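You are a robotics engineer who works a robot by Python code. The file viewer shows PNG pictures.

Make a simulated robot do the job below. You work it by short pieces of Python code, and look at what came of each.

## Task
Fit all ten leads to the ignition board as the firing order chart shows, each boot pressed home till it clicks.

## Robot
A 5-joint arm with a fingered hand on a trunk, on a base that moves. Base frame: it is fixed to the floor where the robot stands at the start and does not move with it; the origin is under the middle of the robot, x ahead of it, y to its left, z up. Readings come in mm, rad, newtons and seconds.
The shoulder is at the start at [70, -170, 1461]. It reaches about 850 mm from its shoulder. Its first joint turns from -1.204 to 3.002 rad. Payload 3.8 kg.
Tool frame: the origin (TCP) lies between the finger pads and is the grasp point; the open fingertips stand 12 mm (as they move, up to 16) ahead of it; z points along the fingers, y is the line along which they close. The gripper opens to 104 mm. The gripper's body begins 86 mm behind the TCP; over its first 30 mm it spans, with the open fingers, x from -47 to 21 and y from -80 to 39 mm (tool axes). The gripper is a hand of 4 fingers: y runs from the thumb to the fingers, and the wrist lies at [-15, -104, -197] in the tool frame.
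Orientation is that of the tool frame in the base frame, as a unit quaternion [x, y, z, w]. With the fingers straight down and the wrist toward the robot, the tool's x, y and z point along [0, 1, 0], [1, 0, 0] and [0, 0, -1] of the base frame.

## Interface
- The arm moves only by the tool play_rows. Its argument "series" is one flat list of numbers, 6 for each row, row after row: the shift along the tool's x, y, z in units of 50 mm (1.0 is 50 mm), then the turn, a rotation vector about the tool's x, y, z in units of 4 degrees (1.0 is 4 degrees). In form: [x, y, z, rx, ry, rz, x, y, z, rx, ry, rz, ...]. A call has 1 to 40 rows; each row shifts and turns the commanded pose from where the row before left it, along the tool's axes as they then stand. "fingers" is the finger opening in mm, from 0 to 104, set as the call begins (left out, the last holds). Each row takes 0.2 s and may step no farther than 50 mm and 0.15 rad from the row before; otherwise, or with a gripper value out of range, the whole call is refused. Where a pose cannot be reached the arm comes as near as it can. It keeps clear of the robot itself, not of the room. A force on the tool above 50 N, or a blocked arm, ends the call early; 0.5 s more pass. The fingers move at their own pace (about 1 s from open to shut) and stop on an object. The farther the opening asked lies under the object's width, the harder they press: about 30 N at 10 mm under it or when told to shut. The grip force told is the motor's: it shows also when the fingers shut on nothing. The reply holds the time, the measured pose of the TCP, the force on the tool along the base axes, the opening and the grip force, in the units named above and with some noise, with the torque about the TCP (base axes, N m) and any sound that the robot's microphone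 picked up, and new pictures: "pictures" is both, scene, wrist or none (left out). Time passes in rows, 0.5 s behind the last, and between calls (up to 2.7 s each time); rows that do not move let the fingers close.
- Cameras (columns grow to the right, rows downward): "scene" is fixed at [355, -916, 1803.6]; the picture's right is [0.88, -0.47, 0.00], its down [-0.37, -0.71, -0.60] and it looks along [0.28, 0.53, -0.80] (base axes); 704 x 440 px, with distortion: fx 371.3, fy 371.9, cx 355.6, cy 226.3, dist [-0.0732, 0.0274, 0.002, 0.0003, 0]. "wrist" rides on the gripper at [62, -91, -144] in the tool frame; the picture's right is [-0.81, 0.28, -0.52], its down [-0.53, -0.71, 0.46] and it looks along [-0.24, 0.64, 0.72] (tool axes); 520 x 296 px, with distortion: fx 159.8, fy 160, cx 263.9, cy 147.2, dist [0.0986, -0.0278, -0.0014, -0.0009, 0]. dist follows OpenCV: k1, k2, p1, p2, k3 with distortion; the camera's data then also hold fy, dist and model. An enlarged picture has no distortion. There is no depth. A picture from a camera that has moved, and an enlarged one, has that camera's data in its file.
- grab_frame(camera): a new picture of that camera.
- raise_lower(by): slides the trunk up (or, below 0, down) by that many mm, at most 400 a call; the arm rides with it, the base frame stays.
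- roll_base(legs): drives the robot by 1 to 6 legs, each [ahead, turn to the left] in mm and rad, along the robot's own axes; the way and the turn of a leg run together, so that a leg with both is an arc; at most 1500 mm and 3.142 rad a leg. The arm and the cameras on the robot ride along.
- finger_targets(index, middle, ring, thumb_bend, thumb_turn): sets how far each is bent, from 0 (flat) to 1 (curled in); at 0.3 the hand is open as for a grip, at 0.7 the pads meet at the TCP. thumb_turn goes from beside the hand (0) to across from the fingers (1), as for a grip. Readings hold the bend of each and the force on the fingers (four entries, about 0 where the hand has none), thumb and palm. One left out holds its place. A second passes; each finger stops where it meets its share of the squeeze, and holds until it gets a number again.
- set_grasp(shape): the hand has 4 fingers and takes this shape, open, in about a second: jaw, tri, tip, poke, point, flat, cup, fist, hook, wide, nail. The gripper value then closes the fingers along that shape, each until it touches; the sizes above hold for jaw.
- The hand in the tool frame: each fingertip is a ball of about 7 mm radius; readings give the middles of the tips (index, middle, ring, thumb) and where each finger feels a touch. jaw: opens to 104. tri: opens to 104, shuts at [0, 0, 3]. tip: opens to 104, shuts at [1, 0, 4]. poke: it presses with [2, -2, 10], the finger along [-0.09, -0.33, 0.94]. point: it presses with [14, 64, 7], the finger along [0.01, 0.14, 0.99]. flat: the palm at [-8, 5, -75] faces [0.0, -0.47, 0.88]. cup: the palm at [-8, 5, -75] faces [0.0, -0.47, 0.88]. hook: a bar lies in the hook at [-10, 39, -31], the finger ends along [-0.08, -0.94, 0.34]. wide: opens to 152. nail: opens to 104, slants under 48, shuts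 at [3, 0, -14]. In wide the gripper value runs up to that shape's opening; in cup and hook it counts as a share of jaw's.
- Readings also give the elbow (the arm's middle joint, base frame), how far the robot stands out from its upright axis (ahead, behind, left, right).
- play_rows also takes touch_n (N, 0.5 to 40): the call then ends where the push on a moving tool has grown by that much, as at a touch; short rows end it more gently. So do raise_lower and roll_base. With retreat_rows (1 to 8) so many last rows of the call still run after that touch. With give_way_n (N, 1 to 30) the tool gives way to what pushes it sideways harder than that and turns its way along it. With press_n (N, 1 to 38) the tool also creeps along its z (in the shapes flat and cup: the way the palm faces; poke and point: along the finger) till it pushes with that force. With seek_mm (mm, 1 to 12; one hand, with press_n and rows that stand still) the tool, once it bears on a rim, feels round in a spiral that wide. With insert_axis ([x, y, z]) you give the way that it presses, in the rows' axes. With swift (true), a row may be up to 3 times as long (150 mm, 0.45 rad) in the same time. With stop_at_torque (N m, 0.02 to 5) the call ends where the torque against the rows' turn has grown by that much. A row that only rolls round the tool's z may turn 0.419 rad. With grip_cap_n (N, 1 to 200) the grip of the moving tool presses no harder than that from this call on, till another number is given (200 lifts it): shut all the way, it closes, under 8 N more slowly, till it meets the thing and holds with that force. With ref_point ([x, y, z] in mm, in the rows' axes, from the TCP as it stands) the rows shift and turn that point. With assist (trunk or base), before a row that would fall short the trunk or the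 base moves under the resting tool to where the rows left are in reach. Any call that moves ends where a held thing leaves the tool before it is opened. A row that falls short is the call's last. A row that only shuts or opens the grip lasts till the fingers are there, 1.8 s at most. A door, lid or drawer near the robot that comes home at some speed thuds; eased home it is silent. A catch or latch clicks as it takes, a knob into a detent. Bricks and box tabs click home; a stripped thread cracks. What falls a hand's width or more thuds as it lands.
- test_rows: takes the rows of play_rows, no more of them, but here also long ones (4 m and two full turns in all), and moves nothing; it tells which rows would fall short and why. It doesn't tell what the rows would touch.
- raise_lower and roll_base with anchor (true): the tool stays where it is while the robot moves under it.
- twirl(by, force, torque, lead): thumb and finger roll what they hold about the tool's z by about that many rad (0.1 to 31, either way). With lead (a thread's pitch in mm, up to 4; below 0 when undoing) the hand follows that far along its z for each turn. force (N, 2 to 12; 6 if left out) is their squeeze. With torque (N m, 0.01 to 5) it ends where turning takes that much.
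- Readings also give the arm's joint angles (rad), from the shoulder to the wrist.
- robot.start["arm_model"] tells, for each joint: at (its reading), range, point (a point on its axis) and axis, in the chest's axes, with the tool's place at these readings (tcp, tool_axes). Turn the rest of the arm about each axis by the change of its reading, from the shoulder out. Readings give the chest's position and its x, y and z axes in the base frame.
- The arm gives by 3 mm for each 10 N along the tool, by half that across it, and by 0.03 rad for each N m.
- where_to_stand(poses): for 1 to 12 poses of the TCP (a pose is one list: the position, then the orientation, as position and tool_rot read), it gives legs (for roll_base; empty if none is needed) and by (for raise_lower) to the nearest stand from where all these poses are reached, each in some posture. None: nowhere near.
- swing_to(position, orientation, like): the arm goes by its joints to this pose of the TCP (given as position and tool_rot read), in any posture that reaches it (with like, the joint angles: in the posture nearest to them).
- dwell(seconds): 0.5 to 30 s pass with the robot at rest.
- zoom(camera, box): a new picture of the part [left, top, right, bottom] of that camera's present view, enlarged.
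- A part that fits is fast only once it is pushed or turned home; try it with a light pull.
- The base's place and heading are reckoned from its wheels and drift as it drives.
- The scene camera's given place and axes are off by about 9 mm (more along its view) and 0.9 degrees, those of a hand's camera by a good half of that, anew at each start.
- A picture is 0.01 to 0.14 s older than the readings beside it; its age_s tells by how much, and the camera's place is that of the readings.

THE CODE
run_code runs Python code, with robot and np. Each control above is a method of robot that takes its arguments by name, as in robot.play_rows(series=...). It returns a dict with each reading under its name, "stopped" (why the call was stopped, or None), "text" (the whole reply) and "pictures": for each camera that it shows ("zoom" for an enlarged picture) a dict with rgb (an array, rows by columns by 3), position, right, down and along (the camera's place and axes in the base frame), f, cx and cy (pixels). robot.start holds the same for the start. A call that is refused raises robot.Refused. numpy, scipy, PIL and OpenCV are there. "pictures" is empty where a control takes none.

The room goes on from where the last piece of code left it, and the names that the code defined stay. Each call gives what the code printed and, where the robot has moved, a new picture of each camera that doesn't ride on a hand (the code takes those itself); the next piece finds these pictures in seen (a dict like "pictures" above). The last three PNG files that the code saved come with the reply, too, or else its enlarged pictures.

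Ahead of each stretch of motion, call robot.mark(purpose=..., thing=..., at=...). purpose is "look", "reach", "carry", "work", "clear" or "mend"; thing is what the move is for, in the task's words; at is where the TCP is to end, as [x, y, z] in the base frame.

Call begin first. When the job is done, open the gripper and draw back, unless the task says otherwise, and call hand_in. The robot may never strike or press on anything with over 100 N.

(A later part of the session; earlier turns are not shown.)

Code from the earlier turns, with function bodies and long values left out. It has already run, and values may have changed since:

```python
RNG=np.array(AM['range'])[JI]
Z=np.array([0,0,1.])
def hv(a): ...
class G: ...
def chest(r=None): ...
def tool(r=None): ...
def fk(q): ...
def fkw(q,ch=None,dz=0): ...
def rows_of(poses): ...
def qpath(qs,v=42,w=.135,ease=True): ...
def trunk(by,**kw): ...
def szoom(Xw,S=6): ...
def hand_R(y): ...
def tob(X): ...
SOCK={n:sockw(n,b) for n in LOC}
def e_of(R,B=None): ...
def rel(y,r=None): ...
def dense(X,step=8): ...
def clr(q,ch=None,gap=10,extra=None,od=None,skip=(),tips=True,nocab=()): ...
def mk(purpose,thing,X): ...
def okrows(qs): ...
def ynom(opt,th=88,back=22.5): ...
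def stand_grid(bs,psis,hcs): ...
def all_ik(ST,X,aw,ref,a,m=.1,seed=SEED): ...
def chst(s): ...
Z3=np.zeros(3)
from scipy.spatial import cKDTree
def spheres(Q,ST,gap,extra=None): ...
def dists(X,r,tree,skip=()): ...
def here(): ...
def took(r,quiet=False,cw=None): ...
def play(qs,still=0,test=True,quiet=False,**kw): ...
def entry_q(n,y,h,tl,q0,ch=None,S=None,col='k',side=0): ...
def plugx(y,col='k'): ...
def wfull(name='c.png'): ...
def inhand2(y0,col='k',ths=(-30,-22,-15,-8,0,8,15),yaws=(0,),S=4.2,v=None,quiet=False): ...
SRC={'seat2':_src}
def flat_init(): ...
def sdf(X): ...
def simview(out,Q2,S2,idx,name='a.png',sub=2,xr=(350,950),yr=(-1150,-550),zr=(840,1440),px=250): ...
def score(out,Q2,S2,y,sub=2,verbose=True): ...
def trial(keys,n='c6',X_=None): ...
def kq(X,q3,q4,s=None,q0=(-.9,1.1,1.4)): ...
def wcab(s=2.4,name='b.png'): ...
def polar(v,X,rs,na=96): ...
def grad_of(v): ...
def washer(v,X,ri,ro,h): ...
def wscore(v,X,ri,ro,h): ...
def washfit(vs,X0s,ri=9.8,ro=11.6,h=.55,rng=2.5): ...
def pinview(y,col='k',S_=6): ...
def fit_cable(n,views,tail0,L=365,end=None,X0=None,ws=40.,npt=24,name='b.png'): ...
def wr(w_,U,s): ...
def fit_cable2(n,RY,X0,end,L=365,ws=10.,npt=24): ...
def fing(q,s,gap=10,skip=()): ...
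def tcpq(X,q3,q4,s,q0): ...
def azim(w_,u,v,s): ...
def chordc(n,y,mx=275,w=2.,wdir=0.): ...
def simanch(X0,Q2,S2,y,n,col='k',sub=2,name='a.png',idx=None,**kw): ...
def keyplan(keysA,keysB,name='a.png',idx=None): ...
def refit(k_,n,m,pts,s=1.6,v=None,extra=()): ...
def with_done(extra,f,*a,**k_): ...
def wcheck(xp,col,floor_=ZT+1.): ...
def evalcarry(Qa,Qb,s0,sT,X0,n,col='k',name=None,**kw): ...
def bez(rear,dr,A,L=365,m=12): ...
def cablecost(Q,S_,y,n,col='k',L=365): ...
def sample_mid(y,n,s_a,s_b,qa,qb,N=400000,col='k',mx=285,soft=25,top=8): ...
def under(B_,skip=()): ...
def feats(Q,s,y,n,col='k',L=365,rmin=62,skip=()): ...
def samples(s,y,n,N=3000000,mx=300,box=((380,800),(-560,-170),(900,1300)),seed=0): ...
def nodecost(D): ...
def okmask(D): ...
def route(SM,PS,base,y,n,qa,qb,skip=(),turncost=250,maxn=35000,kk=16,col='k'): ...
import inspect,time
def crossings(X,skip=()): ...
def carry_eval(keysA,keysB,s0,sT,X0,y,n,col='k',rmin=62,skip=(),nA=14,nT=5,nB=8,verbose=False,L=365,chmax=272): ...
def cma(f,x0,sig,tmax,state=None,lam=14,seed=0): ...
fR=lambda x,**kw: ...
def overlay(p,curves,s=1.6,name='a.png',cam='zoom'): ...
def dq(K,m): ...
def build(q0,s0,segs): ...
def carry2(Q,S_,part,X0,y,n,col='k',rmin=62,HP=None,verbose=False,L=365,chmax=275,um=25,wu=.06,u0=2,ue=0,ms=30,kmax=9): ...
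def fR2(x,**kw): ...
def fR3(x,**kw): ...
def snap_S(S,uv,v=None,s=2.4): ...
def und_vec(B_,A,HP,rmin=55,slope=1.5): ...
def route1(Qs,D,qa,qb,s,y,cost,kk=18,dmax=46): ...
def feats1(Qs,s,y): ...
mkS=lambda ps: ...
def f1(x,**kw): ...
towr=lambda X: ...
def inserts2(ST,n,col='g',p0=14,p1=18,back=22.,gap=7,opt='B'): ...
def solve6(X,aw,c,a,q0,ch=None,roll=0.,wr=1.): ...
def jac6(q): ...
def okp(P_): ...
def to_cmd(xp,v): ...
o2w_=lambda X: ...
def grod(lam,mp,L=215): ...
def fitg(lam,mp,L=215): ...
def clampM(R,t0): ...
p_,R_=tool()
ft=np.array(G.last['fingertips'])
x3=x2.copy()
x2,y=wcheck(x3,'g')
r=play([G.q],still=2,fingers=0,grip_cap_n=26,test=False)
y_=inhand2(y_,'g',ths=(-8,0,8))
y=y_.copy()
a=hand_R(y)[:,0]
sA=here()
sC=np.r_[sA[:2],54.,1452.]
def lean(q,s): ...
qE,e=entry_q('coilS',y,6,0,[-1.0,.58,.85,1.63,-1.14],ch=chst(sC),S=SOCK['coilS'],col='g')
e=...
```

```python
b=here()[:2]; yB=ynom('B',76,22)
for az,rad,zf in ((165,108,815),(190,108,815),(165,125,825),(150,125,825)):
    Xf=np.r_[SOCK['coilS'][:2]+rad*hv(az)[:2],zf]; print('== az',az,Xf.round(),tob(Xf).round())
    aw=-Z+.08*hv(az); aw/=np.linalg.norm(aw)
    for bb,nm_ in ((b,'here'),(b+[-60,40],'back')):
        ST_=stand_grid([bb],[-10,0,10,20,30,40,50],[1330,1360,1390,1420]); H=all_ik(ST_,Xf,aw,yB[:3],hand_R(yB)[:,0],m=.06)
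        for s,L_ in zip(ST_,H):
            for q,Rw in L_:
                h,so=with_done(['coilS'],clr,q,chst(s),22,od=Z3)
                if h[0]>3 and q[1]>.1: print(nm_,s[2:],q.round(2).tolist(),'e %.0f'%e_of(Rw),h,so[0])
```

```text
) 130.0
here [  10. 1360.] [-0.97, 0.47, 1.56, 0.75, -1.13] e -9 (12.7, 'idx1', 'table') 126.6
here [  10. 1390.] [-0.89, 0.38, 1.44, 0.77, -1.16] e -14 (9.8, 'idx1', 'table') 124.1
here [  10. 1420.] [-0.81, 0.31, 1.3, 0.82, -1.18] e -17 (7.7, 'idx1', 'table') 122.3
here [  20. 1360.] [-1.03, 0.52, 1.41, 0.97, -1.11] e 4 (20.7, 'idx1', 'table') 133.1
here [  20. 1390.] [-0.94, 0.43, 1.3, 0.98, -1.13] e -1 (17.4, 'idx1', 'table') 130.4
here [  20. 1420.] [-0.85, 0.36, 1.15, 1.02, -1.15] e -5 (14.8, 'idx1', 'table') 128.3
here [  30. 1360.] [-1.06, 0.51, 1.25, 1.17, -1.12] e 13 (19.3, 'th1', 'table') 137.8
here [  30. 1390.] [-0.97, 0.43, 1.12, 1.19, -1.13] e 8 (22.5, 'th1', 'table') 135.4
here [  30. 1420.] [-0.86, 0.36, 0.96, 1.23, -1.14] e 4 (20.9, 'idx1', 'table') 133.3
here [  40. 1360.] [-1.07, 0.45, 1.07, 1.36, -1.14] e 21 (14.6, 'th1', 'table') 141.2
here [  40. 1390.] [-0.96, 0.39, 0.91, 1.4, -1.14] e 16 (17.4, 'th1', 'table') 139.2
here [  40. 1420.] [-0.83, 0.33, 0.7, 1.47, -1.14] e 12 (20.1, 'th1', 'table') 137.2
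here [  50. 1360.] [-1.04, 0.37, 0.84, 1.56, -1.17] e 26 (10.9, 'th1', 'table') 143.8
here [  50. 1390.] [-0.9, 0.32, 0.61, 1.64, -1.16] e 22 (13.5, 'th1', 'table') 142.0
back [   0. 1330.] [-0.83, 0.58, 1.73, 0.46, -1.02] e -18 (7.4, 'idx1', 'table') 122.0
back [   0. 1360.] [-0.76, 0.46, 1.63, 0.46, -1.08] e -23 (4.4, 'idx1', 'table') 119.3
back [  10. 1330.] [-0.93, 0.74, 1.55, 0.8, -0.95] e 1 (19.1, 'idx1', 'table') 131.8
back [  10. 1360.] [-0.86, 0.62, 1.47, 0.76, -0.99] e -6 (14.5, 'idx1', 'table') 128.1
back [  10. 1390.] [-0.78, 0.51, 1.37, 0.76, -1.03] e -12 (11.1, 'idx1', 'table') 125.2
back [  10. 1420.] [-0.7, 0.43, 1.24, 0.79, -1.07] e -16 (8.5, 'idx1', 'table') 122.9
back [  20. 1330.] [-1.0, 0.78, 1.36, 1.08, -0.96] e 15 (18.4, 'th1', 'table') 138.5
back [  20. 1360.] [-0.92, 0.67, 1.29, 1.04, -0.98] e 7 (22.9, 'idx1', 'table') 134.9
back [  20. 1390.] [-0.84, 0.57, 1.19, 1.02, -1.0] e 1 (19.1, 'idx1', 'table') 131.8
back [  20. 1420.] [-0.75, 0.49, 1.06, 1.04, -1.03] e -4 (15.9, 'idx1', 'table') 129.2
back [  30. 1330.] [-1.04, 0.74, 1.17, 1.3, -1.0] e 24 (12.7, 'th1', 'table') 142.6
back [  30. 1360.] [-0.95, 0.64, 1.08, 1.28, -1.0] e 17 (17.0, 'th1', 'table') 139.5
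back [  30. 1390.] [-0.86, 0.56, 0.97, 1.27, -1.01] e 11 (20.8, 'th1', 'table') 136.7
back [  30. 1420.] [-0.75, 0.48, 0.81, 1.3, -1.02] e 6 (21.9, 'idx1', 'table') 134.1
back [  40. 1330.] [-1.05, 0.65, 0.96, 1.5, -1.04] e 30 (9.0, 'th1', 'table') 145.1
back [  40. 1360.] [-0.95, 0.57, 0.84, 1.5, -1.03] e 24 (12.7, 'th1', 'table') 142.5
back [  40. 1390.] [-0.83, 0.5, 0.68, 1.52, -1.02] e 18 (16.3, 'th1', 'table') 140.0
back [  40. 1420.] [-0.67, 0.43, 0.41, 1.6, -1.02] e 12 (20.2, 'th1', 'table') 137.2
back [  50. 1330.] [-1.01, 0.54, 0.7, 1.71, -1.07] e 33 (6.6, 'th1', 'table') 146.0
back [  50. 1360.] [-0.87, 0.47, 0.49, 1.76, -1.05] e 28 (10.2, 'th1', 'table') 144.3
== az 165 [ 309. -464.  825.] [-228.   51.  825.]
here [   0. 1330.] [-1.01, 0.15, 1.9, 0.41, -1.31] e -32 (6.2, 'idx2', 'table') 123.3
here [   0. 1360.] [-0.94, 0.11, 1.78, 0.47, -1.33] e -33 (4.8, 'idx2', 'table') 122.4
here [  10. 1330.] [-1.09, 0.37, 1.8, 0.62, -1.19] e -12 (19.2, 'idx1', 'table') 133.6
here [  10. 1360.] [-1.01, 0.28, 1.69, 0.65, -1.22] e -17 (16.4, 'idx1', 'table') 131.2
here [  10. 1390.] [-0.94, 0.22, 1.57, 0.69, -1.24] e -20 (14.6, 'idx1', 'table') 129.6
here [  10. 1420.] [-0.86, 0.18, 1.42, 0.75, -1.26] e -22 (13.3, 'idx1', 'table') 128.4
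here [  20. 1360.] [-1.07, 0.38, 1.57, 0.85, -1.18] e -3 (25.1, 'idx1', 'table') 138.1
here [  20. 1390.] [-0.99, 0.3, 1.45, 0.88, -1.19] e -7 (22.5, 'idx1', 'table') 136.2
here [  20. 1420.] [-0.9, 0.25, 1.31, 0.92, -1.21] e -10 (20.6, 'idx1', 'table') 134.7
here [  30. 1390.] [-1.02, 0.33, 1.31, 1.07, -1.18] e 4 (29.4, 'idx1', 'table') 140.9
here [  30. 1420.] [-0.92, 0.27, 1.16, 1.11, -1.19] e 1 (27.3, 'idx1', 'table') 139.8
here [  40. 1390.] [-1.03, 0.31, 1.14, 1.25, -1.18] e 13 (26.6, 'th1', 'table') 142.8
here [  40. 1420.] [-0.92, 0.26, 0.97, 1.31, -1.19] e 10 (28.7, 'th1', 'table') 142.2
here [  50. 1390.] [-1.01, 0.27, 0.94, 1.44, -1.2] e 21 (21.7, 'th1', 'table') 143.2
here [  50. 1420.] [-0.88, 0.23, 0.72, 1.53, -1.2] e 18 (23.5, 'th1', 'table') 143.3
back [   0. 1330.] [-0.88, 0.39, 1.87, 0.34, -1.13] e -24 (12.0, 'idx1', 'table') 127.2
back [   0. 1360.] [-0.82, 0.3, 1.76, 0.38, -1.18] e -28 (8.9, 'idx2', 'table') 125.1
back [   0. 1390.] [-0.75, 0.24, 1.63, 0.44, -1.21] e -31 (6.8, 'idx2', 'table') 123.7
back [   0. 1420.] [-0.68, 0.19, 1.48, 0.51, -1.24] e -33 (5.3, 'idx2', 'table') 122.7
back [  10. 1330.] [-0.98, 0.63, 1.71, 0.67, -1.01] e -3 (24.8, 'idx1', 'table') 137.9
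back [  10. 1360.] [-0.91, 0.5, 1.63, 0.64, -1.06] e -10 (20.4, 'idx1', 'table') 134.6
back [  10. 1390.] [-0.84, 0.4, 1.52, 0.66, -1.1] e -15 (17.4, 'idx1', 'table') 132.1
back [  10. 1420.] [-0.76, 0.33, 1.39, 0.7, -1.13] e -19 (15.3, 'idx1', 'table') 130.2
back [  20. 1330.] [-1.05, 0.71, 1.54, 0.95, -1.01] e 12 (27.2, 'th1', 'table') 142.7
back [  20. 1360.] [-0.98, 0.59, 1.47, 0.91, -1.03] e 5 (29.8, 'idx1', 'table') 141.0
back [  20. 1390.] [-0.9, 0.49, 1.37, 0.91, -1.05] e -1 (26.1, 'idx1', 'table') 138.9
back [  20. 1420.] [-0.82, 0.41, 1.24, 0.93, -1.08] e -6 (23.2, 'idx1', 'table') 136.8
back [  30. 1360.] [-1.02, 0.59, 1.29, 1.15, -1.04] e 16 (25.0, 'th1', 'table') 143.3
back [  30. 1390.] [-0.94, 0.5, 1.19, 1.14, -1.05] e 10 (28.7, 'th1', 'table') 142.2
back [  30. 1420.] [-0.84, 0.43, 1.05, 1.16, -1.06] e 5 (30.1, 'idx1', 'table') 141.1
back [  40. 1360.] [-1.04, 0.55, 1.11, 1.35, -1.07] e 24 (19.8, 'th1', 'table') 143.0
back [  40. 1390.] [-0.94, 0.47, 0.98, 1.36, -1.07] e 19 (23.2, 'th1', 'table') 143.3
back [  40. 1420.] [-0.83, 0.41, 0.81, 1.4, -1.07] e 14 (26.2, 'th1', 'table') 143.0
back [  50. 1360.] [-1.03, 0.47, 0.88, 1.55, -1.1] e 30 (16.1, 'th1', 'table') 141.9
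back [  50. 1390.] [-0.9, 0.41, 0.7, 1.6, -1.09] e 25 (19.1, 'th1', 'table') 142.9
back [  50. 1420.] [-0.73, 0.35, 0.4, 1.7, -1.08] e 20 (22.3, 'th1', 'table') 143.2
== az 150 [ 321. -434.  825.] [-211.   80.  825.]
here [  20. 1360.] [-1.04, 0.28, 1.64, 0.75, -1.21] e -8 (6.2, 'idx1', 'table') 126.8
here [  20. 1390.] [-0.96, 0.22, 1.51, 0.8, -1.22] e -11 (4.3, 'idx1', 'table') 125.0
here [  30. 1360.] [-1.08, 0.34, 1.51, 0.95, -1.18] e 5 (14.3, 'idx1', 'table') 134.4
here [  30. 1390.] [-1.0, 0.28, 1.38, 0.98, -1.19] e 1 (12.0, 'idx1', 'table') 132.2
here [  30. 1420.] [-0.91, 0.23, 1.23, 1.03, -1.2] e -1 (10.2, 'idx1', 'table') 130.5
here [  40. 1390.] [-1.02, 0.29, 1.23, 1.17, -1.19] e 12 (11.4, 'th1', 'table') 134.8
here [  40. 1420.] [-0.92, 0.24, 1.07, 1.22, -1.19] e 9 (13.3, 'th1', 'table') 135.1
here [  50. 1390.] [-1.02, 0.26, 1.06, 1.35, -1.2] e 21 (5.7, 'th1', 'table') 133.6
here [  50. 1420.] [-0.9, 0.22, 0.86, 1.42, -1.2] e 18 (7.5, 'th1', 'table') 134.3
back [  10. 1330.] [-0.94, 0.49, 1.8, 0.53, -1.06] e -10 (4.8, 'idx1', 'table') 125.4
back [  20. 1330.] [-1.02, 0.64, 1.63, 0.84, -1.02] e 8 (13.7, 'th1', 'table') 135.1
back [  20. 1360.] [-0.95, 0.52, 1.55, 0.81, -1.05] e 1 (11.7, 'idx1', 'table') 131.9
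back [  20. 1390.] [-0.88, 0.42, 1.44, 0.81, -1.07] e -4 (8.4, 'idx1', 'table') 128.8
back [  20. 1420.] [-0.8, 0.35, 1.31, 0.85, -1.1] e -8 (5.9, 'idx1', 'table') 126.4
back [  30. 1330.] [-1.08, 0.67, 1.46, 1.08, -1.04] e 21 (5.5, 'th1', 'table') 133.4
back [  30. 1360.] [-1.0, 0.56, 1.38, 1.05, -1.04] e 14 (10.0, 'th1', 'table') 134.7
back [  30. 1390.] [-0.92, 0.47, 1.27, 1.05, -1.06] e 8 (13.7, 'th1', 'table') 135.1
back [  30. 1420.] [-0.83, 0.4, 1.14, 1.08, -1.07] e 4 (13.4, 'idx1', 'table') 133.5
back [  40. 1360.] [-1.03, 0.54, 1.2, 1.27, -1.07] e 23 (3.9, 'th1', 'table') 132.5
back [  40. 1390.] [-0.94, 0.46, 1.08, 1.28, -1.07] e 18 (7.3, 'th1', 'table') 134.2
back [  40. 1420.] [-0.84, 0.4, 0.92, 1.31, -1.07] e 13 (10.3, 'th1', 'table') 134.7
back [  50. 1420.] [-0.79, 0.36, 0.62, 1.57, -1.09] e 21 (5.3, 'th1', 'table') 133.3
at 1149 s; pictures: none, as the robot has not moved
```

```python
def tail_eval(Q,S_,part,X0,y,lam=105,mp=300,verbose=False,azT=168,skipend=2):
    Xh,r,nm,p,B=spheres(Q,S_,6,plugx(y,'g')); a=hand_R(y)[:,0]; rear=p+B@(y[:3]-40*a); dr=-(B@a); R_=grod(lam,mp); D=dense(X0,2); s_=np.r_[0,np.cumsum(np.linalg.norm(np.diff(D,axis=0),axis=1))]; t=np.r_[0,np.cumsum(R_.l)]; t=t*s_[-1]/t[-1]
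    X=np.stack([np.interp(t,s_,D[:,i]) for i in range(3)],1); T=np.diff(X,axis=0); R_.T=T/np.linalg.norm(T,axis=1)[:,None]
    tree=cKDTree(np.vstack(list(G.cab.values()))); h,s=dists(Xh,r,tree); h=h.min(1); s=s.min(1); keep=[i for i,n_ in enumerate(nm) if n_!='plug' and n_[:2] not in('id','th','mi','ri')]; L=[]; outs=[]; prev=None
    for i in range(len(Q)):
        X=R_.solve(rear[i],dr[i],obst=False,it=150); D=dense(X,8); outs.append(X.copy()); Sd=sdf(D[4:]); bz=X[-1]-X[0]; M=clampM(R_,dr[i])
        L.append((tree.query(D[3:])[0].min()-5,min(d.min() for k_,d in Sd.items() if k_!='table')-3,Sd['table'].min(),(np.linalg.norm(D[3:,None]-Xh[i][keep],axis=-1)-r[keep]).min(),0 if prev is None else np.linalg.norm(X-prev,axis=1).max(),np.degrees(np.arccos(np.clip(dr[i,2],-1,1))),np.degrees(np.arctan2(bz[1],bz[0]))%360,M@B[i][:,1]/22000)); prev=X.copy()
    L=np.array(L); N=len(Q); fw=np.arange(N); bw=fw[::-1]; lo=RNG[:,0]+.09; hi=RNG[:,1]-.11; lo[1]=.15; lo[2]=.45; P=lambda v:float((np.maximum(v,0)**2).sum())
    U=np.c_[Q*[70,70,60,45,22],p*.45]; seg=np.linalg.norm(np.diff(U,axis=0),axis=1); acc=np.linalg.norm(np.diff(U,2,axis=0),axis=1)*(part[1:-1]==part[2:]); daz=np.abs((np.diff(L[:,6])+180)%360-180)
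    c=dict(len=float(seg.sum()*.5+(acc**2).sum()*.02),soft=P(np.minimum(35,s[-1]+7*bw)-s)*.1,hard=P(np.minimum(35,h[-1]+7*bw)-h)*.15,tcab=P(np.minimum(45,L[-1,0]+8*bw)-L[:,0])*.05,tobj=P(np.minimum(35,L[-1,1]+8*bw)-L[:,1])*.05,ttab=P((5-L[:,2])[-7:])*.05,thand=P(np.minimum(20,L[-1,3]+5*bw)-L[:,3])*.2,lean=P((np.minimum(40,L[-1,5]+8*bw)-L[:,5]))*.1,daz=P(daz-22)*.05,lim=P(lo-Q)*1e5+P(Q-hi)*1e5)
    if verbose:
        print({k_:round(v_,1) for k_,v_ in c.items()})
        for i in range(N): print(i,int(S_[i,2]),Q[i].round(2).tolist(),rear[i].round().tolist(),'tip',outs[i][-1].round().tolist(),'soft %.0f hard %.0f | tail cab %.0f obj %.0f tab %.0f hand %.0f jump %.0f lean %.0f az %.0f M %.1f'%(s[i],h[i],*L[i]))
        return outs,Q,S_,part
    return sum(c.values())
qHv,e=entry_q('coilS',y,26,8,qE,ch=chst(sC),S=SOCK['coilS'],col='g',side=14); print(qHv.round(2),e,lean(qHv,sC))
p0,B0=fkw(G.q,chst(sA)); r0=p0+B0@(y[:3]-40*a); d0=-(B0@a); Rg=grod(105,300); Rg.T=np.array([d0*np.cos(t)-Z*np.sin(t) for t in np.linspace(0,1.4,23)]); Xg0=Rg.solve(r0,d0,obst=False,it=1000)
qg0=G.q.copy()
def fg(x,**kw):
    K=x.reshape(-1,5); return tail_eval(*build(qg0,sA,[('a',K[:3],14),('s',sC,5),('a',[K[3],qHv],7)]),Xg0,y,**kw)
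x0=np.r_[[-.95,1.15,1.55,.45,.5],[-.95,.75,1.8,.3,-.8],[-1.,.45,1.7,.7,-1.75],[-1.02,.5,1.25,1.25,-1.65]]
t0=time.time(); o_=fg(x0,verbose=True); print(time.time()-t0)
```

```text
[-1.02  0.56  0.84  1.68 -1.37] 50.90027155537336 rear [ 416. -494.  992.] az 170 lean 16 | hand-frame side 127
{'len': 212.2, 'soft': 1443.7, 'hard': 2007.4, 'tcab': 79.4, 'tobj': 29.9, 'ttab': 30.5, 'thand': 0.1, 'lean': 193.3, 'daz': 5.9, 'lim': 0.0}
0 89 [-0.97, 1.46, 1.16, 0.69, 1.47] [697.0, 19.0, 1016.0] tip [769.0, 34.0, 783.0] soft 64 hard 149 | tail cab 344 obj 284 tab -78 hand 44 jump 0 lean 91 az 12 M 1.5
1 89 [-0.97, 1.4, 1.26, 0.63, 1.28] [666.0, 13.0, 997.0] tip [738.0, 37.0, 766.0] soft 64 hard 128 | tail cab 334 obj 277 tab -79 hand 44 jump 37 lean 87 az 18 M 1.5
2 89 [-0.96, 1.33, 1.35, 0.58, 1.08] [634.0, 9.0, 982.0] tip [706.0, 42.0, 753.0] soft 64 hard 110 | tail cab 329 obj 274 tab -77 hand 45 jump 35 lean 82 az 25 M 1.6
3 89 [-0.95, 1.27, 1.43, 0.52, 0.87] [604.0, 5.0, 970.0] tip [675.0, 47.0, 746.0] soft 64 hard 95 | tail cab 327 obj 274 tab -78 hand 45 jump 33 lean 77 az 31 M 1.7
4 89 [-0.95, 1.2, 1.51, 0.48, 0.66] [576.0, 1.0, 962.0] tip [645.0, 52.0, 742.0] soft 64 hard 82 | tail cab 328 obj 275 tab -78 hand 45 jump 30 lean 70 az 36 M 1.7
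5 89 [-0.95, 1.13, 1.57, 0.44, 0.43] [549.0, -3.0, 956.0] tip [617.0, 57.0, 742.0] soft 64 hard 71 | tail cab 329 obj 276 tab -79 hand 46 jump 29 lean 63 az 42 M 1.8
6 89 [-0.95, 1.05, 1.63, 0.4, 0.19] [522.0, -5.0, 954.0] tip [586.0, 64.0, 746.0] soft 64 hard 62 | tail cab 330 obj 279 tab -77 hand 46 jump 32 lean 54 az 47 M 1.9
7 89 [-0.95, 0.98, 1.7, 0.36, -0.06] [495.0, -6.0, 955.0] tip [553.0, 73.0, 754.0] soft 64 hard 57 | tail cab 332 obj 285 tab -78 hand 46 jump 36 lean 45 az 54 M 1.9
8 89 [-0.95, 0.9, 1.75, 0.33, -0.32] [471.0, -6.0, 958.0] tip [517.0, 84.0, 765.0] soft 64 hard 55 | tail cab 336 obj 292 tab -79 hand 47 jump 39 lean 36 az 63 M 2.0
9 89 [-0.95, 0.82, 1.79, 0.31, -0.58] [452.0, -8.0, 961.0] tip [476.0, 93.0, 775.0] soft 57 hard 55 | tail cab 340 obj 296 tab -77 hand 47 jump 44 lean 27 az 77 M 2.0
10 89 [-0.95, 0.74, 1.8, 0.3, -0.82] [438.0, -12.0, 961.0] tip [423.0, 92.0, 780.0] soft 52 hard 53 | tail cab 340 obj 295 tab -80 hand 46 jump 53 lean 22 az 99 M 1.9
11 89 [-0.96, 0.67, 1.79, 0.34, -1.06] [425.0, -20.0, 963.0] tip [361.0, 65.0, 784.0] soft 51 hard 55 | tail cab 333 obj 287 tab -76 hand 43 jump 68 lean 20 az 127 M 1.3
12 89 [-0.97, 0.6, 1.78, 0.43, -1.29] [408.0, -30.0, 971.0] tip [311.0, 10.0, 791.0] soft 40 hard 62 | tail cab 320 obj 274 tab -28 hand 38 jump 74 lean 21 az 158 M 0.3
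13 89 [-0.98, 0.52, 1.75, 0.55, -1.52] [392.0, -44.0, 981.0] tip [288.0, -47.0, 796.0] soft 31 hard 75 | tail cab 302 obj 237 tab -0 hand 33 jump 62 lean 26 az 181 M -0.5
14 89 [-1.0, 0.45, 1.7, 0.7, -1.75] [378.0, -65.0, 992.0] tip [280.0, -90.0, 800.0] soft 29 hard 48 | tail cab 280 obj 199 tab 14 hand 27 jump 45 lean 35 az 195 M -1.0
15 82 [-1.0, 0.45, 1.7, 0.7, -1.75] [399.0, -99.0, 992.0] tip [298.0, -113.0, 800.0] soft 6 hard 22 | tail cab 246 obj 172 tab -1 hand 27 jump 40 lean 35 az 188 M -1.0
16 75 [-1.0, 0.45, 1.7, 0.7, -1.75] [415.0, -136.0, 992.0] tip [313.0, -137.0, 800.0] soft -18 hard 11 | tail cab 210 obj 143 tab -12 hand 27 jump 40 lean 35 az 181 M -1.0
17 68 [-1.0, 0.45, 1.7, 0.7, -1.75] [426.0, -174.0, 992.0] tip [325.0, -163.0, 800.0] soft -5 hard 4 | tail cab 174 obj 115 tab -20 hand 27 jump 40 lean 35 az 174 M -1.0
18 61 [-1.0, 0.45, 1.7, 0.7, -1.75] [433.0, -214.0, 992.0] tip [334.0, -190.0, 800.0] soft -1 hard 13 | tail cab 137 obj 86 tab -25 hand 27 jump 40 lean 35 az 167 M -1.0
19 54 [-1.0, 0.45, 1.7, 0.7, -1.75] [435.0, -254.0, 992.0] tip [339.0, -219.0, 800.0] soft 7 hard 3 | tail cab 100 obj 56 tab -26 hand 27 jump 40 lean 35 az 160 M -1.0
20 54 [-1.01, 0.46, 1.58, 0.86, -1.74] [430.0, -286.0, 984.0] tip [333.0, -256.0, 792.0] soft -9 hard -12 | tail cab 66 obj 23 tab -16 hand 25 jump 38 lean 34 az 163 M -1.0
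21 54 [-1.01, 0.48, 1.46, 1.01, -1.71] [426.0, -320.0, 978.0] tip [327.0, -294.0, 787.0] soft 2 hard -8 | tail cab 33 obj 18 tab -7 hand 24 jump 39 lean 33 az 165 M -1.1
22 54 [-1.02, 0.49, 1.34, 1.15, -1.68] [422.0, -355.0, 975.0] tip [322.0, -332.0, 786.0] soft -3 hard -11 | tail cab 14 obj 23 tab 2 hand 22 jump 39 lean 31 az 167 M -1.2
23 54 [-1.02, 0.5, 1.21, 1.29, -1.64] [419.0, -390.0, 975.0] tip [318.0, -370.0, 787.0] soft 5 hard -11 | tail cab 37 obj 35 tab 10 hand 21 jump 38 lean 29 az 169 M -1.2
24 54 [-1.02, 0.52, 1.09, 1.43, -1.57] [418.0, -425.0, 978.0] tip [315.0, -407.0, 793.0] soft -4 hard -3 | tail cab 42 obj 43 tab 18 hand 20 jump 38 lean 26 az 170 M -1.2
25 54 [-1.02, 0.54, 0.96, 1.55, -1.48] [417.0, -460.0, 984.0] tip [313.0, -444.0, 803.0] soft -2 hard -8 | tail cab 21 obj 40 tab 26 hand 19 jump 37 lean 21 az 171 M -1.3
26 54 [-1.02, 0.56, 0.84, 1.68, -1.37] [416.0, -494.0, 992.0] tip [311.0, -477.0, 817.0] soft 15 hard 14 | tail cab 33 obj 55 tab 32 hand 19 jump 36 lean 16 az 170 M -1.2
0.20626306533813477
at 1149 s; pictures: none, as the robot has not moved
```

```python
def fg(x,**kw):
    K=x.reshape(-1,5); return tail_eval(*build(qg0,sA,[('a',K[:3],13),('s',sC,5),('a',[K[3],K[4],qHv],8)]),Xg0,y,**kw)
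x0=np.r_[[-.95,1.15,1.55,.55,.5],[-.95,.6,1.7,.5,-.8],[-1.,.2,1.45,1.0,-1.8],[-1.03,.22,1.05,1.4,-1.7],[-1.04,.38,.82,1.68,-1.5]]
print(fg(x0)); stg=cma(fg,x0,np.tile([.03,.06,.07,.1,.12],5),280)
```

```text
2641.210988287363
gen 100 best 273.5 sig 0.25
at 1149 s; pictures: none, as the robot has not moved
```

```python
stg=cma(fg,x0,None,200,state=stg); o_=fg(stg['best'][1],verbose=True); print(stg['best'][1].reshape(-1,5).round(2))
outs,Qg,Sg,part=o_; simview(outs,Qg,Sg,[4,8,11,13,18,21,24,26],'a.png',sub=1,xr=(150,750),yr=(-700,-100+200),zr=(720,1320))
```

```text
gen 178 best 254.8 sig 0.11
{'len': 252.2, 'soft': 1.4, 'hard': 0.0, 'tcab': 0.0, 'tobj': 0.0, 'ttab': 0.0, 'thand': 0.1, 'lean': 0.7, 'daz': 0.3, 'lim': 0.0}
0 89 [-0.97, 1.46, 1.16, 0.69, 1.47] [697.0, 19.0, 1016.0] tip [769.0, 34.0, 783.0] soft 64 hard 149 | tail cab 344 obj 284 tab -78 hand 44 jump 0 lean 91 az 12 M 1.5
1 89 [-0.98, 1.43, 1.28, 0.61, 1.06] [671.0, 20.0, 999.0] tip [742.0, 61.0, 773.0] soft 64 hard 124 | tail cab 346 obj 296 tab -79 hand 45 jump 39 lean 78 az 30 M 1.7
2 89 [-0.99, 1.39, 1.38, 0.52, 0.66] [645.0, 19.0, 985.0] tip [707.0, 83.0, 769.0] soft 64 hard 102 | tail cab 347 obj 297 tab -76 hand 45 jump 42 lean 65 az 46 M 1.8
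3 89 [-0.99, 1.33, 1.49, 0.42, 0.26] [616.0, 16.0, 973.0] tip [658.0, 101.0, 766.0] soft 64 hard 81 | tail cab 346 obj 300 tab -79 hand 46 jump 52 lean 53 az 64 M 1.9
4 89 [-1.0, 1.25, 1.59, 0.32, -0.13] [585.0, 10.0, 964.0] tip [594.0, 108.0, 765.0] soft 64 hard 66 | tail cab 344 obj 300 tab -80 hand 46 jump 64 lean 44 az 84 M 1.9
5 89 [-1.0, 1.16, 1.67, 0.24, -0.5] [555.0, 2.0, 959.0] tip [523.0, 97.0, 764.0] soft 64 hard 58 | tail cab 338 obj 294 tab -80 hand 45 jump 72 lean 39 az 108 M 1.7
6 89 [-1.01, 1.07, 1.7, 0.23, -0.85] [529.0, -10.0, 955.0] tip [462.0, 65.0, 761.0] soft 64 hard 54 | tail cab 325 obj 280 tab -77 hand 43 jump 70 lean 38 az 132 M 1.3
7 89 [-1.01, 0.96, 1.73, 0.24, -1.18] [502.0, -24.0, 953.0] tip [413.0, 21.0, 756.0] soft 64 hard 49 | tail cab 312 obj 263 tab -80 hand 40 jump 65 lean 40 az 153 M 0.8
8 89 [-1.02, 0.85, 1.75, 0.25, -1.5] [472.0, -38.0, 953.0] tip [376.0, -21.0, 751.0] soft 45 hard 43 | tail cab 300 obj 245 tab -77 hand 38 jump 56 lean 46 az 170 M 0.4
9 89 [-1.03, 0.73, 1.76, 0.29, -1.81] [440.0, -51.0, 955.0] tip [345.0, -55.0, 748.0] soft 37 hard 42 | tail cab 288 obj 220 tab -54 hand 36 jump 46 lean 53 az 182 M 0.0
10 89 [-1.03, 0.6, 1.78, 0.34, -2.11] [405.0, -63.0, 962.0] tip [316.0, -80.0, 748.0] soft 33 hard 46 | tail cab 275 obj 200 tab -25 hand 35 jump 38 lean 62 az 191 M -0.2
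11 89 [-1.04, 0.46, 1.79, 0.41, -2.39] [370.0, -73.0, 974.0] tip [287.0, -96.0, 753.0] soft 39 hard 56 | tail cab 271 obj 192 tab 5 hand 34 jump 38 lean 71 az 195 M -0.4
12 89 [-1.05, 0.31, 1.79, 0.52, -2.66] [336.0, -80.0, 992.0] tip [259.0, -103.0, 765.0] soft 49 hard 55 | tail cab 276 obj 196 tab 36 hand 33 jump 39 lean 80 az 197 M -0.6
13 89 [-1.06, 0.15, 1.8, 0.65, -2.91] [304.0, -86.0, 1017.0] tip [233.0, -104.0, 783.0] soft 64 hard 76 | tail cab 287 obj 209 tab 63 hand 32 jump 41 lean 90 az 194 M -0.7
14 82 [-1.06, 0.15, 1.8, 0.65, -2.91] [323.0, -111.0, 1017.0] tip [249.0, -120.0, 783.0] soft 63 hard 73 | tail cab 259 obj 185 tab 49 hand 32 jump 31 lean 90 az 187 M -0.7
15 75 [-1.06, 0.15, 1.8, 0.65, -2.91] [338.0, -139.0, 1017.0] tip [264.0, -139.0, 783.0] soft 38 hard 55 | tail cab 231 obj 161 tab 37 hand 32 jump 31 lean 90 az 180 M -0.7
16 68 [-1.06, 0.15, 1.8, 0.65, -2.91] [349.0, -168.0, 1017.0] tip [276.0, -159.0, 783.0] soft 32 hard 54 | tail cab 203 obj 137 tab 27 hand 32 jump 31 lean 90 az 173 M -0.7
17 61 [-1.06, 0.15, 1.8, 0.65, -2.91] [358.0, -198.0, 1017.0] tip [286.0, -180.0, 783.0] soft 49 hard 68 | tail cab 175 obj 114 tab 20 hand 32 jump 31 lean 90 az 166 M -0.7
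18 54 [-1.06, 0.15, 1.8, 0.65, -2.91] [362.0, -229.0, 1017.0] tip [293.0, -202.0, 783.0] soft 64 hard 55 | tail cab 148 obj 91 tab 17 hand 32 jump 31 lean 90 az 159 M -0.7
19 54 [-1.05, 0.16, 1.62, 0.9, -2.88] [348.0, -262.0, 1009.0] tip [279.0, -236.0, 775.0] soft 64 hard 41 | tail cab 129 obj 78 tab 34 hand 30 jump 37 lean 90 az 159 M -0.8
20 54 [-1.03, 0.18, 1.46, 1.12, -2.82] [337.0, -299.0, 1004.0] tip [266.0, -274.0, 772.0] soft 49 hard 35 | tail cab 115 obj 78 tab 52 hand 28 jump 40 lean 88 az 161 M -0.9
21 54 [-1.03, 0.22, 1.31, 1.3, -2.72] [331.0, -338.0, 1002.0] tip [256.0, -315.0, 772.0] soft 40 hard 42 | tail cab 109 obj 92 tab 66 hand 26 jump 42 lean 84 az 163 M -1.0
22 54 [-1.02, 0.26, 1.18, 1.45, -2.6] [329.0, -377.0, 1000.0] tip [250.0, -357.0, 775.0] soft 55 hard 48 | tail cab 112 obj 102 tab 77 hand 24 jump 43 lean 78 az 165 M -1.1
23 54 [-1.02, 0.31, 1.05, 1.56, -2.44] [333.0, -416.0, 999.0] tip [249.0, -398.0, 779.0] soft 53 hard 53 | tail cab 120 obj 109 tab 83 hand 22 jump 41 lean 70 az 168 M -1.1
24 54 [-1.02, 0.37, 0.93, 1.65, -2.16] [347.0, -457.0, 997.0] tip [255.0, -440.0, 788.0] soft 32 hard 31 | tail cab 96 obj 105 tab 82 hand 21 jump 44 lean 56 az 169 M -1.2
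25 54 [-1.02, 0.46, 0.86, 1.67, -1.79] [378.0, -483.0, 994.0] tip [278.0, -466.0, 800.0] soft 26 hard 22 | tail cab 65 obj 78 tab 64 hand 19 jump 42 lean 37 az 171 M -1.3
26 54 [-1.02, 0.56, 0.84, 1.68, -1.37] [416.0, -494.0, 992.0] tip [311.0, -477.0, 817.0] soft 15 hard 14 | tail cab 33 obj 55 tab 32 hand 19 jump 46 lean 16 az 170 M -1.2
[[-0.99  1.4   1.35  0.55  0.76]
 [-1.01  1.1   1.69  0.23 -0.74]
 [-1.06  0.15  1.8   0.65 -2.91]
 [-1.02  0.32  1.02  1.59 -2.41]
 [-1.02  0.4   0.9   1.66 -2.03]]
at 1149 s; pictures: a.png
```

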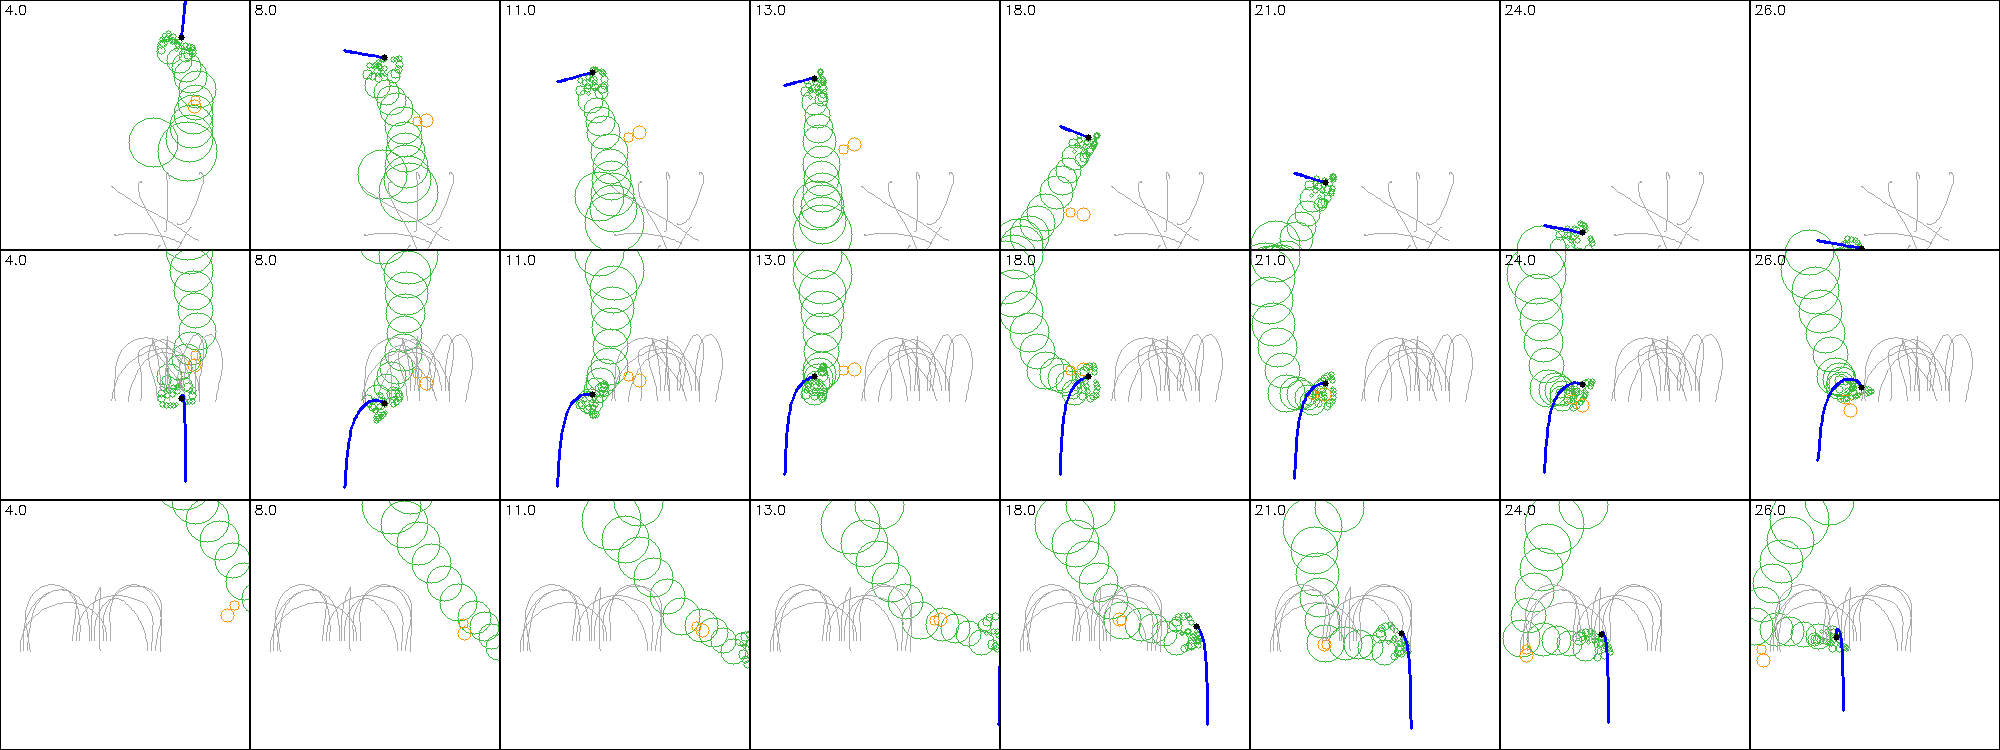

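```python
src=inspect.getsource(tail_eval).replace("lo[1]=.15; lo[2]=.45;","lo[1]=.2; lo[2]=.45; lo[4]=-2.65; lo[0]=-1.05;").replace("daz=P(daz-22)*.05,","daz=P(daz-22)*.05,drag=P(np.array([(850-o_[-1,2])*(tob(o_[-1])[0]>-195) for o_ in outs])[2:])*.004,")
exec(src); SRC['tail_eval']=src
x0=stg['best'][1].copy().reshape(-1,5); x0[0]=[-.95,1.45,1.45,.65,.7]; x0[1]=[-1.0,1.1,1.8,.6,-.9]; x0[2]=[-1.05,.22,1.85,.62,-2.6]; x0=x0.ravel(); print(fg(x0))
stg2=cma(fg,x0,np.tile([.02,.06,.06,.08,.1],5),330); o_=fg(stg2['best'][1],verbose=True); print(stg2['best'][1].reshape(-1,5).round(2))
```

```text
536.783007187687
gen 122 best 301.3 sig 0.15
{'len': 283.8, 'soft': 0.8, 'hard': 0.4, 'tcab': 0.0, 'tobj': 0.0, 'ttab': 0.0, 'thand': 0.5, 'lean': 4.3, 'daz': 6.3, 'drag': 5.1, 'lim': 0.0}
0 89 [-0.97, 1.46, 1.16, 0.69, 1.47] [697.0, 19.0, 1016.0] tip [769.0, 34.0, 783.0] soft 64 hard 149 | tail cab 344 obj 284 tab -78 hand 44 jump 0 lean 91 az 12 M 1.5
1 89 [-0.98, 1.56, 1.28, 0.67, 1.02] [666.0, 63.0, 1032.0] tip [730.0, 117.0, 808.0] soft 64 hard 156 | tail cab 390 obj 352 tab -52 hand 45 jump 94 lean 75 az 40 M 1.7
2 89 [-0.98, 1.62, 1.39, 0.63, 0.58] [630.0, 90.0, 1038.0] tip [668.0, 173.0, 825.0] soft 64 hard 152 | tail cab 420 obj 391 tab -35 hand 46 jump 86 lean 61 az 65 M 1.8
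3 89 [-0.98, 1.62, 1.51, 0.57, 0.17] [589.0, 101.0, 1039.0] tip [590.0, 198.0, 836.0] soft 64 hard 144 | tail cab 433 obj 411 tab -24 hand 46 jump 82 lean 49 az 89 M 1.9
4 89 [-0.97, 1.56, 1.64, 0.45, -0.24] [549.0, 103.0, 1037.0] tip [505.0, 193.0, 842.0] soft 64 hard 136 | tail cab 430 obj 416 tab -18 hand 45 jump 86 lean 39 az 116 M 1.8
5 89 [-0.95, 1.46, 1.76, 0.33, -0.62] [511.0, 98.0, 1037.0] tip [428.0, 156.0, 845.0] soft 64 hard 134 | tail cab 421 obj 409 tab -15 hand 43 jump 85 lean 35 az 145 M 1.3
6 89 [-0.94, 1.35, 1.83, 0.31, -0.94] [480.0, 86.0, 1038.0] tip [381.0, 106.0, 845.0] soft 64 hard 135 | tail cab 408 obj 375 tab -15 hand 40 jump 69 lean 36 az 169 M 0.8
7 89 [-0.95, 1.24, 1.87, 0.31, -1.23] [451.0, 71.0, 1041.0] tip [352.0, 58.0, 844.0] soft 64 hard 132 | tail cab 395 obj 332 tab -16 hand 37 jump 55 lean 40 az 188 M 0.2
8 89 [-0.95, 1.11, 1.92, 0.31, -1.52] [423.0, 55.0, 1044.0] tip [332.0, 21.0, 842.0] soft 64 hard 132 | tail cab 374 obj 298 tab -18 hand 35 jump 42 lean 47 az 200 M -0.2
9 89 [-0.96, 0.97, 1.95, 0.32, -1.78] [397.0, 38.0, 1048.0] tip [313.0, -5.0, 840.0] soft 64 hard 133 | tail cab 354 obj 275 tab -20 hand 34 jump 33 lean 55 az 207 M -0.4
10 89 [-0.98, 0.81, 1.98, 0.34, -2.03] [371.0, 20.0, 1053.0] tip [293.0, -24.0, 839.0] soft 64 hard 133 | tail cab 342 obj 260 tab -3 hand 32 jump 31 lean 62 az 209 M -0.6
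11 89 [-0.99, 0.64, 2.0, 0.38, -2.24] [348.0, 3.0, 1059.0] tip [271.0, -38.0, 840.0] soft 64 hard 135 | tail cab 337 obj 252 tab 20 hand 31 jump 30 lean 68 az 208 M -0.7
12 89 [-1.02, 0.45, 2.02, 0.42, -2.43] [327.0, -15.0, 1065.0] tip [249.0, -48.0, 843.0] soft 64 hard 127 | tail cab 336 obj 251 tab 43 hand 29 jump 28 lean 73 az 204 M -0.8
13 89 [-1.05, 0.24, 2.02, 0.48, -2.59] [308.0, -32.0, 1073.0] tip [228.0, -56.0, 849.0] soft 64 hard 123 | tail cab 339 obj 253 tab 65 hand 28 jump 27 lean 76 az 197 M -0.9
14 82 [-1.05, 0.24, 2.02, 0.48, -2.59] [333.0, -59.0, 1073.0] tip [251.0, -72.0, 849.0] soft 64 hard 108 | tail cab 313 obj 228 tab 45 hand 28 jump 36 lean 76 az 190 M -0.9
15 75 [-1.05, 0.24, 2.02, 0.48, -2.59] [354.0, -88.0, 1073.0] tip [271.0, -91.0, 849.0] soft 64 hard 98 | tail cab 285 obj 202 tab 27 hand 28 jump 36 lean 76 az 182 M -0.9
16 68 [-1.05, 0.24, 2.02, 0.48, -2.59] [372.0, -119.0, 1073.0] tip [289.0, -112.0, 849.0] soft 52 hard 80 | tail cab 253 obj 175 tab 12 hand 28 jump 36 lean 76 az 175 M -0.9
17 61 [-1.05, 0.24, 2.02, 0.48, -2.59] [386.0, -152.0, 1073.0] tip [304.0, -136.0, 849.0] soft 32 hard 72 | tail cab 221 obj 148 tab -0 hand 28 jump 36 lean 76 az 168 M -0.9
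18 54 [-1.05, 0.24, 2.02, 0.48, -2.59] [396.0, -187.0, 1073.0] tip [317.0, -161.0, 849.0] soft 37 hard 77 | tail cab 189 obj 121 tab -9 hand 28 jump 36 lean 76 az 161 M -0.9
19 54 [-1.05, 0.24, 1.83, 0.77, -2.58] [381.0, -225.0, 1055.0] tip [302.0, -202.0, 831.0] soft 49 hard 67 | tail cab 155 obj 88 tab 10 hand 25 jump 47 lean 76 az 164 M -1.0
20 54 [-1.05, 0.25, 1.64, 1.02, -2.57] [366.0, -268.0, 1040.0] tip [286.0, -247.0, 816.0] soft 37 hard 43 | tail cab 123 obj 68 tab 30 hand 23 jump 50 lean 76 az 165 M -1.1
21 54 [-1.05, 0.27, 1.47, 1.23, -2.54] [353.0, -312.0, 1028.0] tip [272.0, -293.0, 804.0] soft 38 hard 46 | tail cab 104 obj 76 tab 50 hand 22 jump 50 lean 75 az 167 M -1.2
22 54 [-1.04, 0.28, 1.3, 1.39, -2.5] [341.0, -356.0, 1017.0] tip [259.0, -339.0, 795.0] soft 35 hard 45 | tail cab 103 obj 93 tab 67 hand 21 jump 48 lean 73 az 168 M -1.2
23 54 [-1.04, 0.31, 1.14, 1.52, -2.45] [334.0, -400.0, 1009.0] tip [250.0, -383.0, 788.0] soft 64 hard 57 | tail cab 117 obj 107 tab 81 hand 21 jump 45 lean 71 az 168 M -1.2
24 54 [-1.03, 0.35, 0.98, 1.61, -2.21] [342.0, -443.0, 998.0] tip [251.0, -426.0, 787.0] soft 38 hard 37 | tail cab 103 obj 110 tab 85 hand 20 jump 45 lean 58 az 169 M -1.2
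25 54 [-1.02, 0.44, 0.89, 1.66, -1.81] [372.0, -475.0, 992.0] tip [272.0, -458.0, 797.0] soft 24 hard 20 | tail cab 69 obj 81 tab 68 hand 18 jump 46 lean 38 az 171 M -1.3
26 54 [-1.02, 0.56, 0.84, 1.68, -1.37] [416.0, -494.0, 992.0] tip [311.0, -477.0, 817.0] soft 15 hard 14 | tail cab 33 obj 55 tab 32 hand 19 jump 55 lean 16 az 170 M -1.2
[[-0.99  1.63  1.45  0.6   0.35]
 [-0.94  1.39  1.81  0.31 -0.82]
 [-1.05  0.24  2.02  0.48 -2.59]
 [-1.04  0.31  1.08  1.56 -2.42]
 [-1.03  0.36  0.96  1.62 -2.14]]
at 1149 s; pictures: none, as the robot has not moved
```

```python
outs,Qg,Sg,part=o_
def armt(ws,v=26,w=.11,still=0,**kw):
    qs=qpath(list(ws),v=v,w=w); assert len(qs)+still<=40,len(qs)
    if okrows(qs): return play(qs,test=False,still=still,**kw)
    P_=[]; lo_=[]; hi_=[]; d0=0.
    for i,q in enumerate(qs):
        p_,R_=fk(q); good=[d for d in d0+np.arange(-7.5,7.6,1.5) if okp(P_+[(p_+[0,0,d],R_)])]
        assert good,('stuck at',i,q); d0=float(np.median(good)); lo_.append(good[0]); hi_.append(good[-1]); P_.append((p_+[0,0,d0],R_))
    mid=(np.array(lo_)+hi_)/2; sm=np.convolve(np.r_[0,mid[0],mid,mid[-1],mid[-1]],np.ones(5)/5,'valid'); P2=[(fk(q)[0]+[0,0,d],fk(q)[1]) for q,d in zip(qs,sm)]
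    if okp(P2): P_=P2
    print('trim',mid.round().tolist()); return took(robot.play_rows(series=rows_of(P_)+[0.]*(6*still),**kw))
mk('carry','green lead to the small coil port',fkw(qE,chst(sC))[0])
r=trunk(1452-chest()[0][2]); assert r['finger_gap']>3
y_=inhand2(y,'g',ths=(-8,0,8)); rel(y_)
```

```text
t 1151.0 stop None pos [ 669.1   14.7 1002. ] F [0.4, 0.7, -1.4] M [0.01, 0.04, 0.0] gap 5.0 grip 25.5 hc 1449.1 psi 89.5 {'touch': [[3.7, 4.9, -12.8], None, None, [4.3, -8.1, -13.4]], 'stops so far': 2}
in hand [ 24.1  -2.9  -7.  -76.   -4.7   3. ] ([86], 0.25)
   index back 22.0 boot outward by 2.7 side 10.2
   middle back 43.2 boot outward by 41.2 side -2.9
   thumb back 22.3 boot outward by 3.3 side -10.9
at 1151 s; pictures: scene, a.png
```

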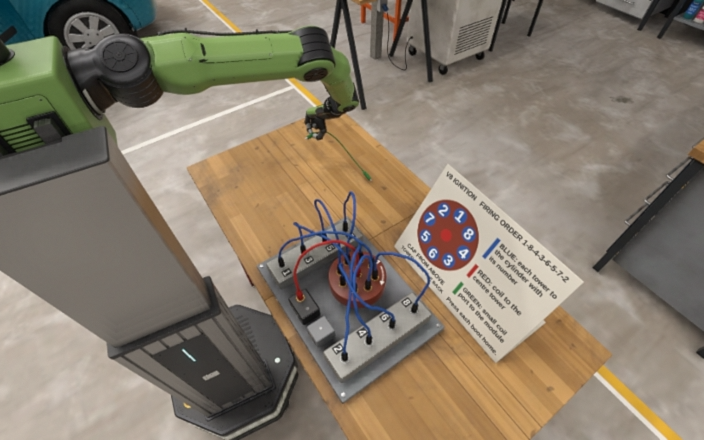

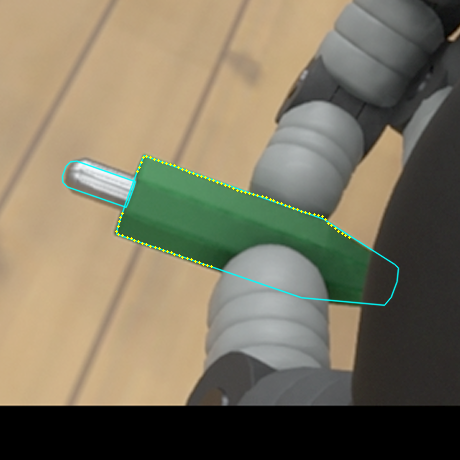

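```python
r=armt(list(Qg[1:9]),24,.125); assert r['finger_gap']>3
y_=inhand2(y_,'g',ths=(-15,-8,0,8)); rel(y_)
pg=szoom(np.array([420,30,940.]),3.6); overlay(pg,[(outs[8],(255,255,0))],name='b.png')
```

```text
t 1156.2 stop None pos [ 422.8   69.1 1031.7] F [0.1, -0.7, 0.1] M [0.0, 0.0, 0.0] gap 4.9 grip 25.8 hc 1451.7 psi 89.5 {'touch': [[2.6, 4.7, -12.8], None, None, [4.1, -7.9, -13.1]], 'stops so far': 2}
in hand [ 24.   -4.3  -9.4 -83.3  -8.6  18.5] ([81], 0.25)
   index back 22.2 boot outward by 0.4 side 10.0
   middle back 37.3 boot outward by 43.6 side -3.4
   thumb back 20.8 boot outward by 3.8 side -10.7
at 1156 s; pictures: scene, a.png, b.png
```

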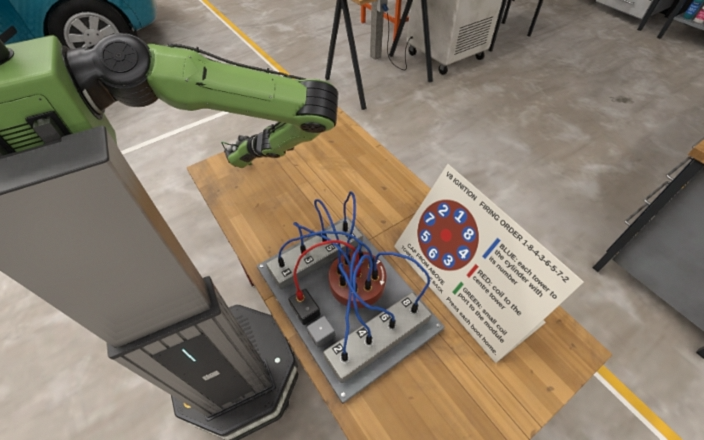

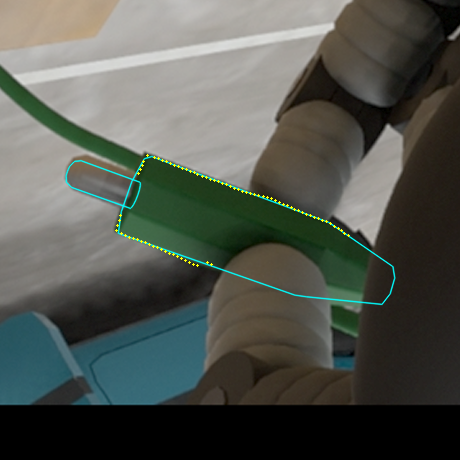

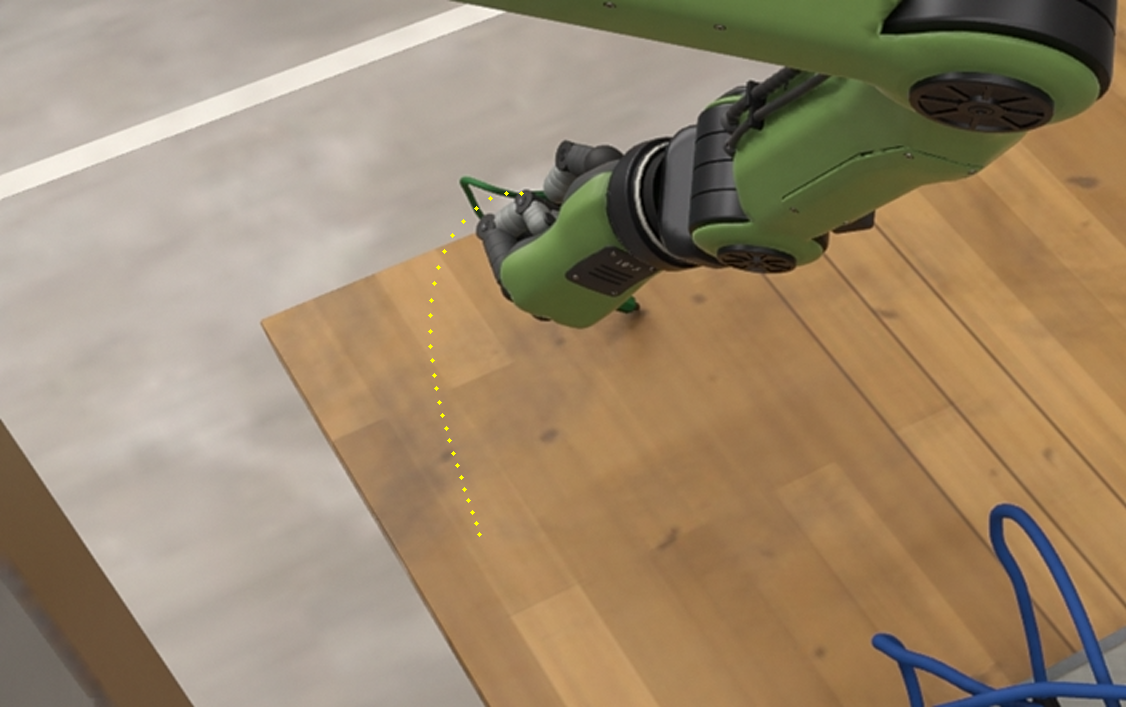

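```python
r=armt(list(Qg[9:14]),20,.11); assert r['finger_gap']>3
y_=inhand2(y,'g',ths=(-15,-8,0,8)); rel(y_)
pg=szoom(np.array([300,-30,940.]),3.6); overlay(pg,[(outs[13],(255,255,0))],name='b.png'); wfull()
```

```text
t 1158.7 stop None pos [ 314.3  -21.2 1075.9] F [-0.4, -0.2, 0.6] M [0.01, -0.02, 0.03] gap 5.1 grip 26.0 hc 1451.7 psi 89.5 {'touch': [[3.5, 5.1, -12.6], None, None, [4.2, -8.0, -12.7]], 'stops so far': 2}
in hand [ 24.7  -3.6  -9.  -80.7  -5.9  -3.2] ([75], 0.26)
   index back 22.0 boot outward by 1.7 side 9.9
   middle back 39.9 boot outward by 42.5 side -2.7
   thumb back 22.0 boot outward by 3.2 side -10.6
at 1159 s; pictures: scene, a.png, b.png, c.png
```

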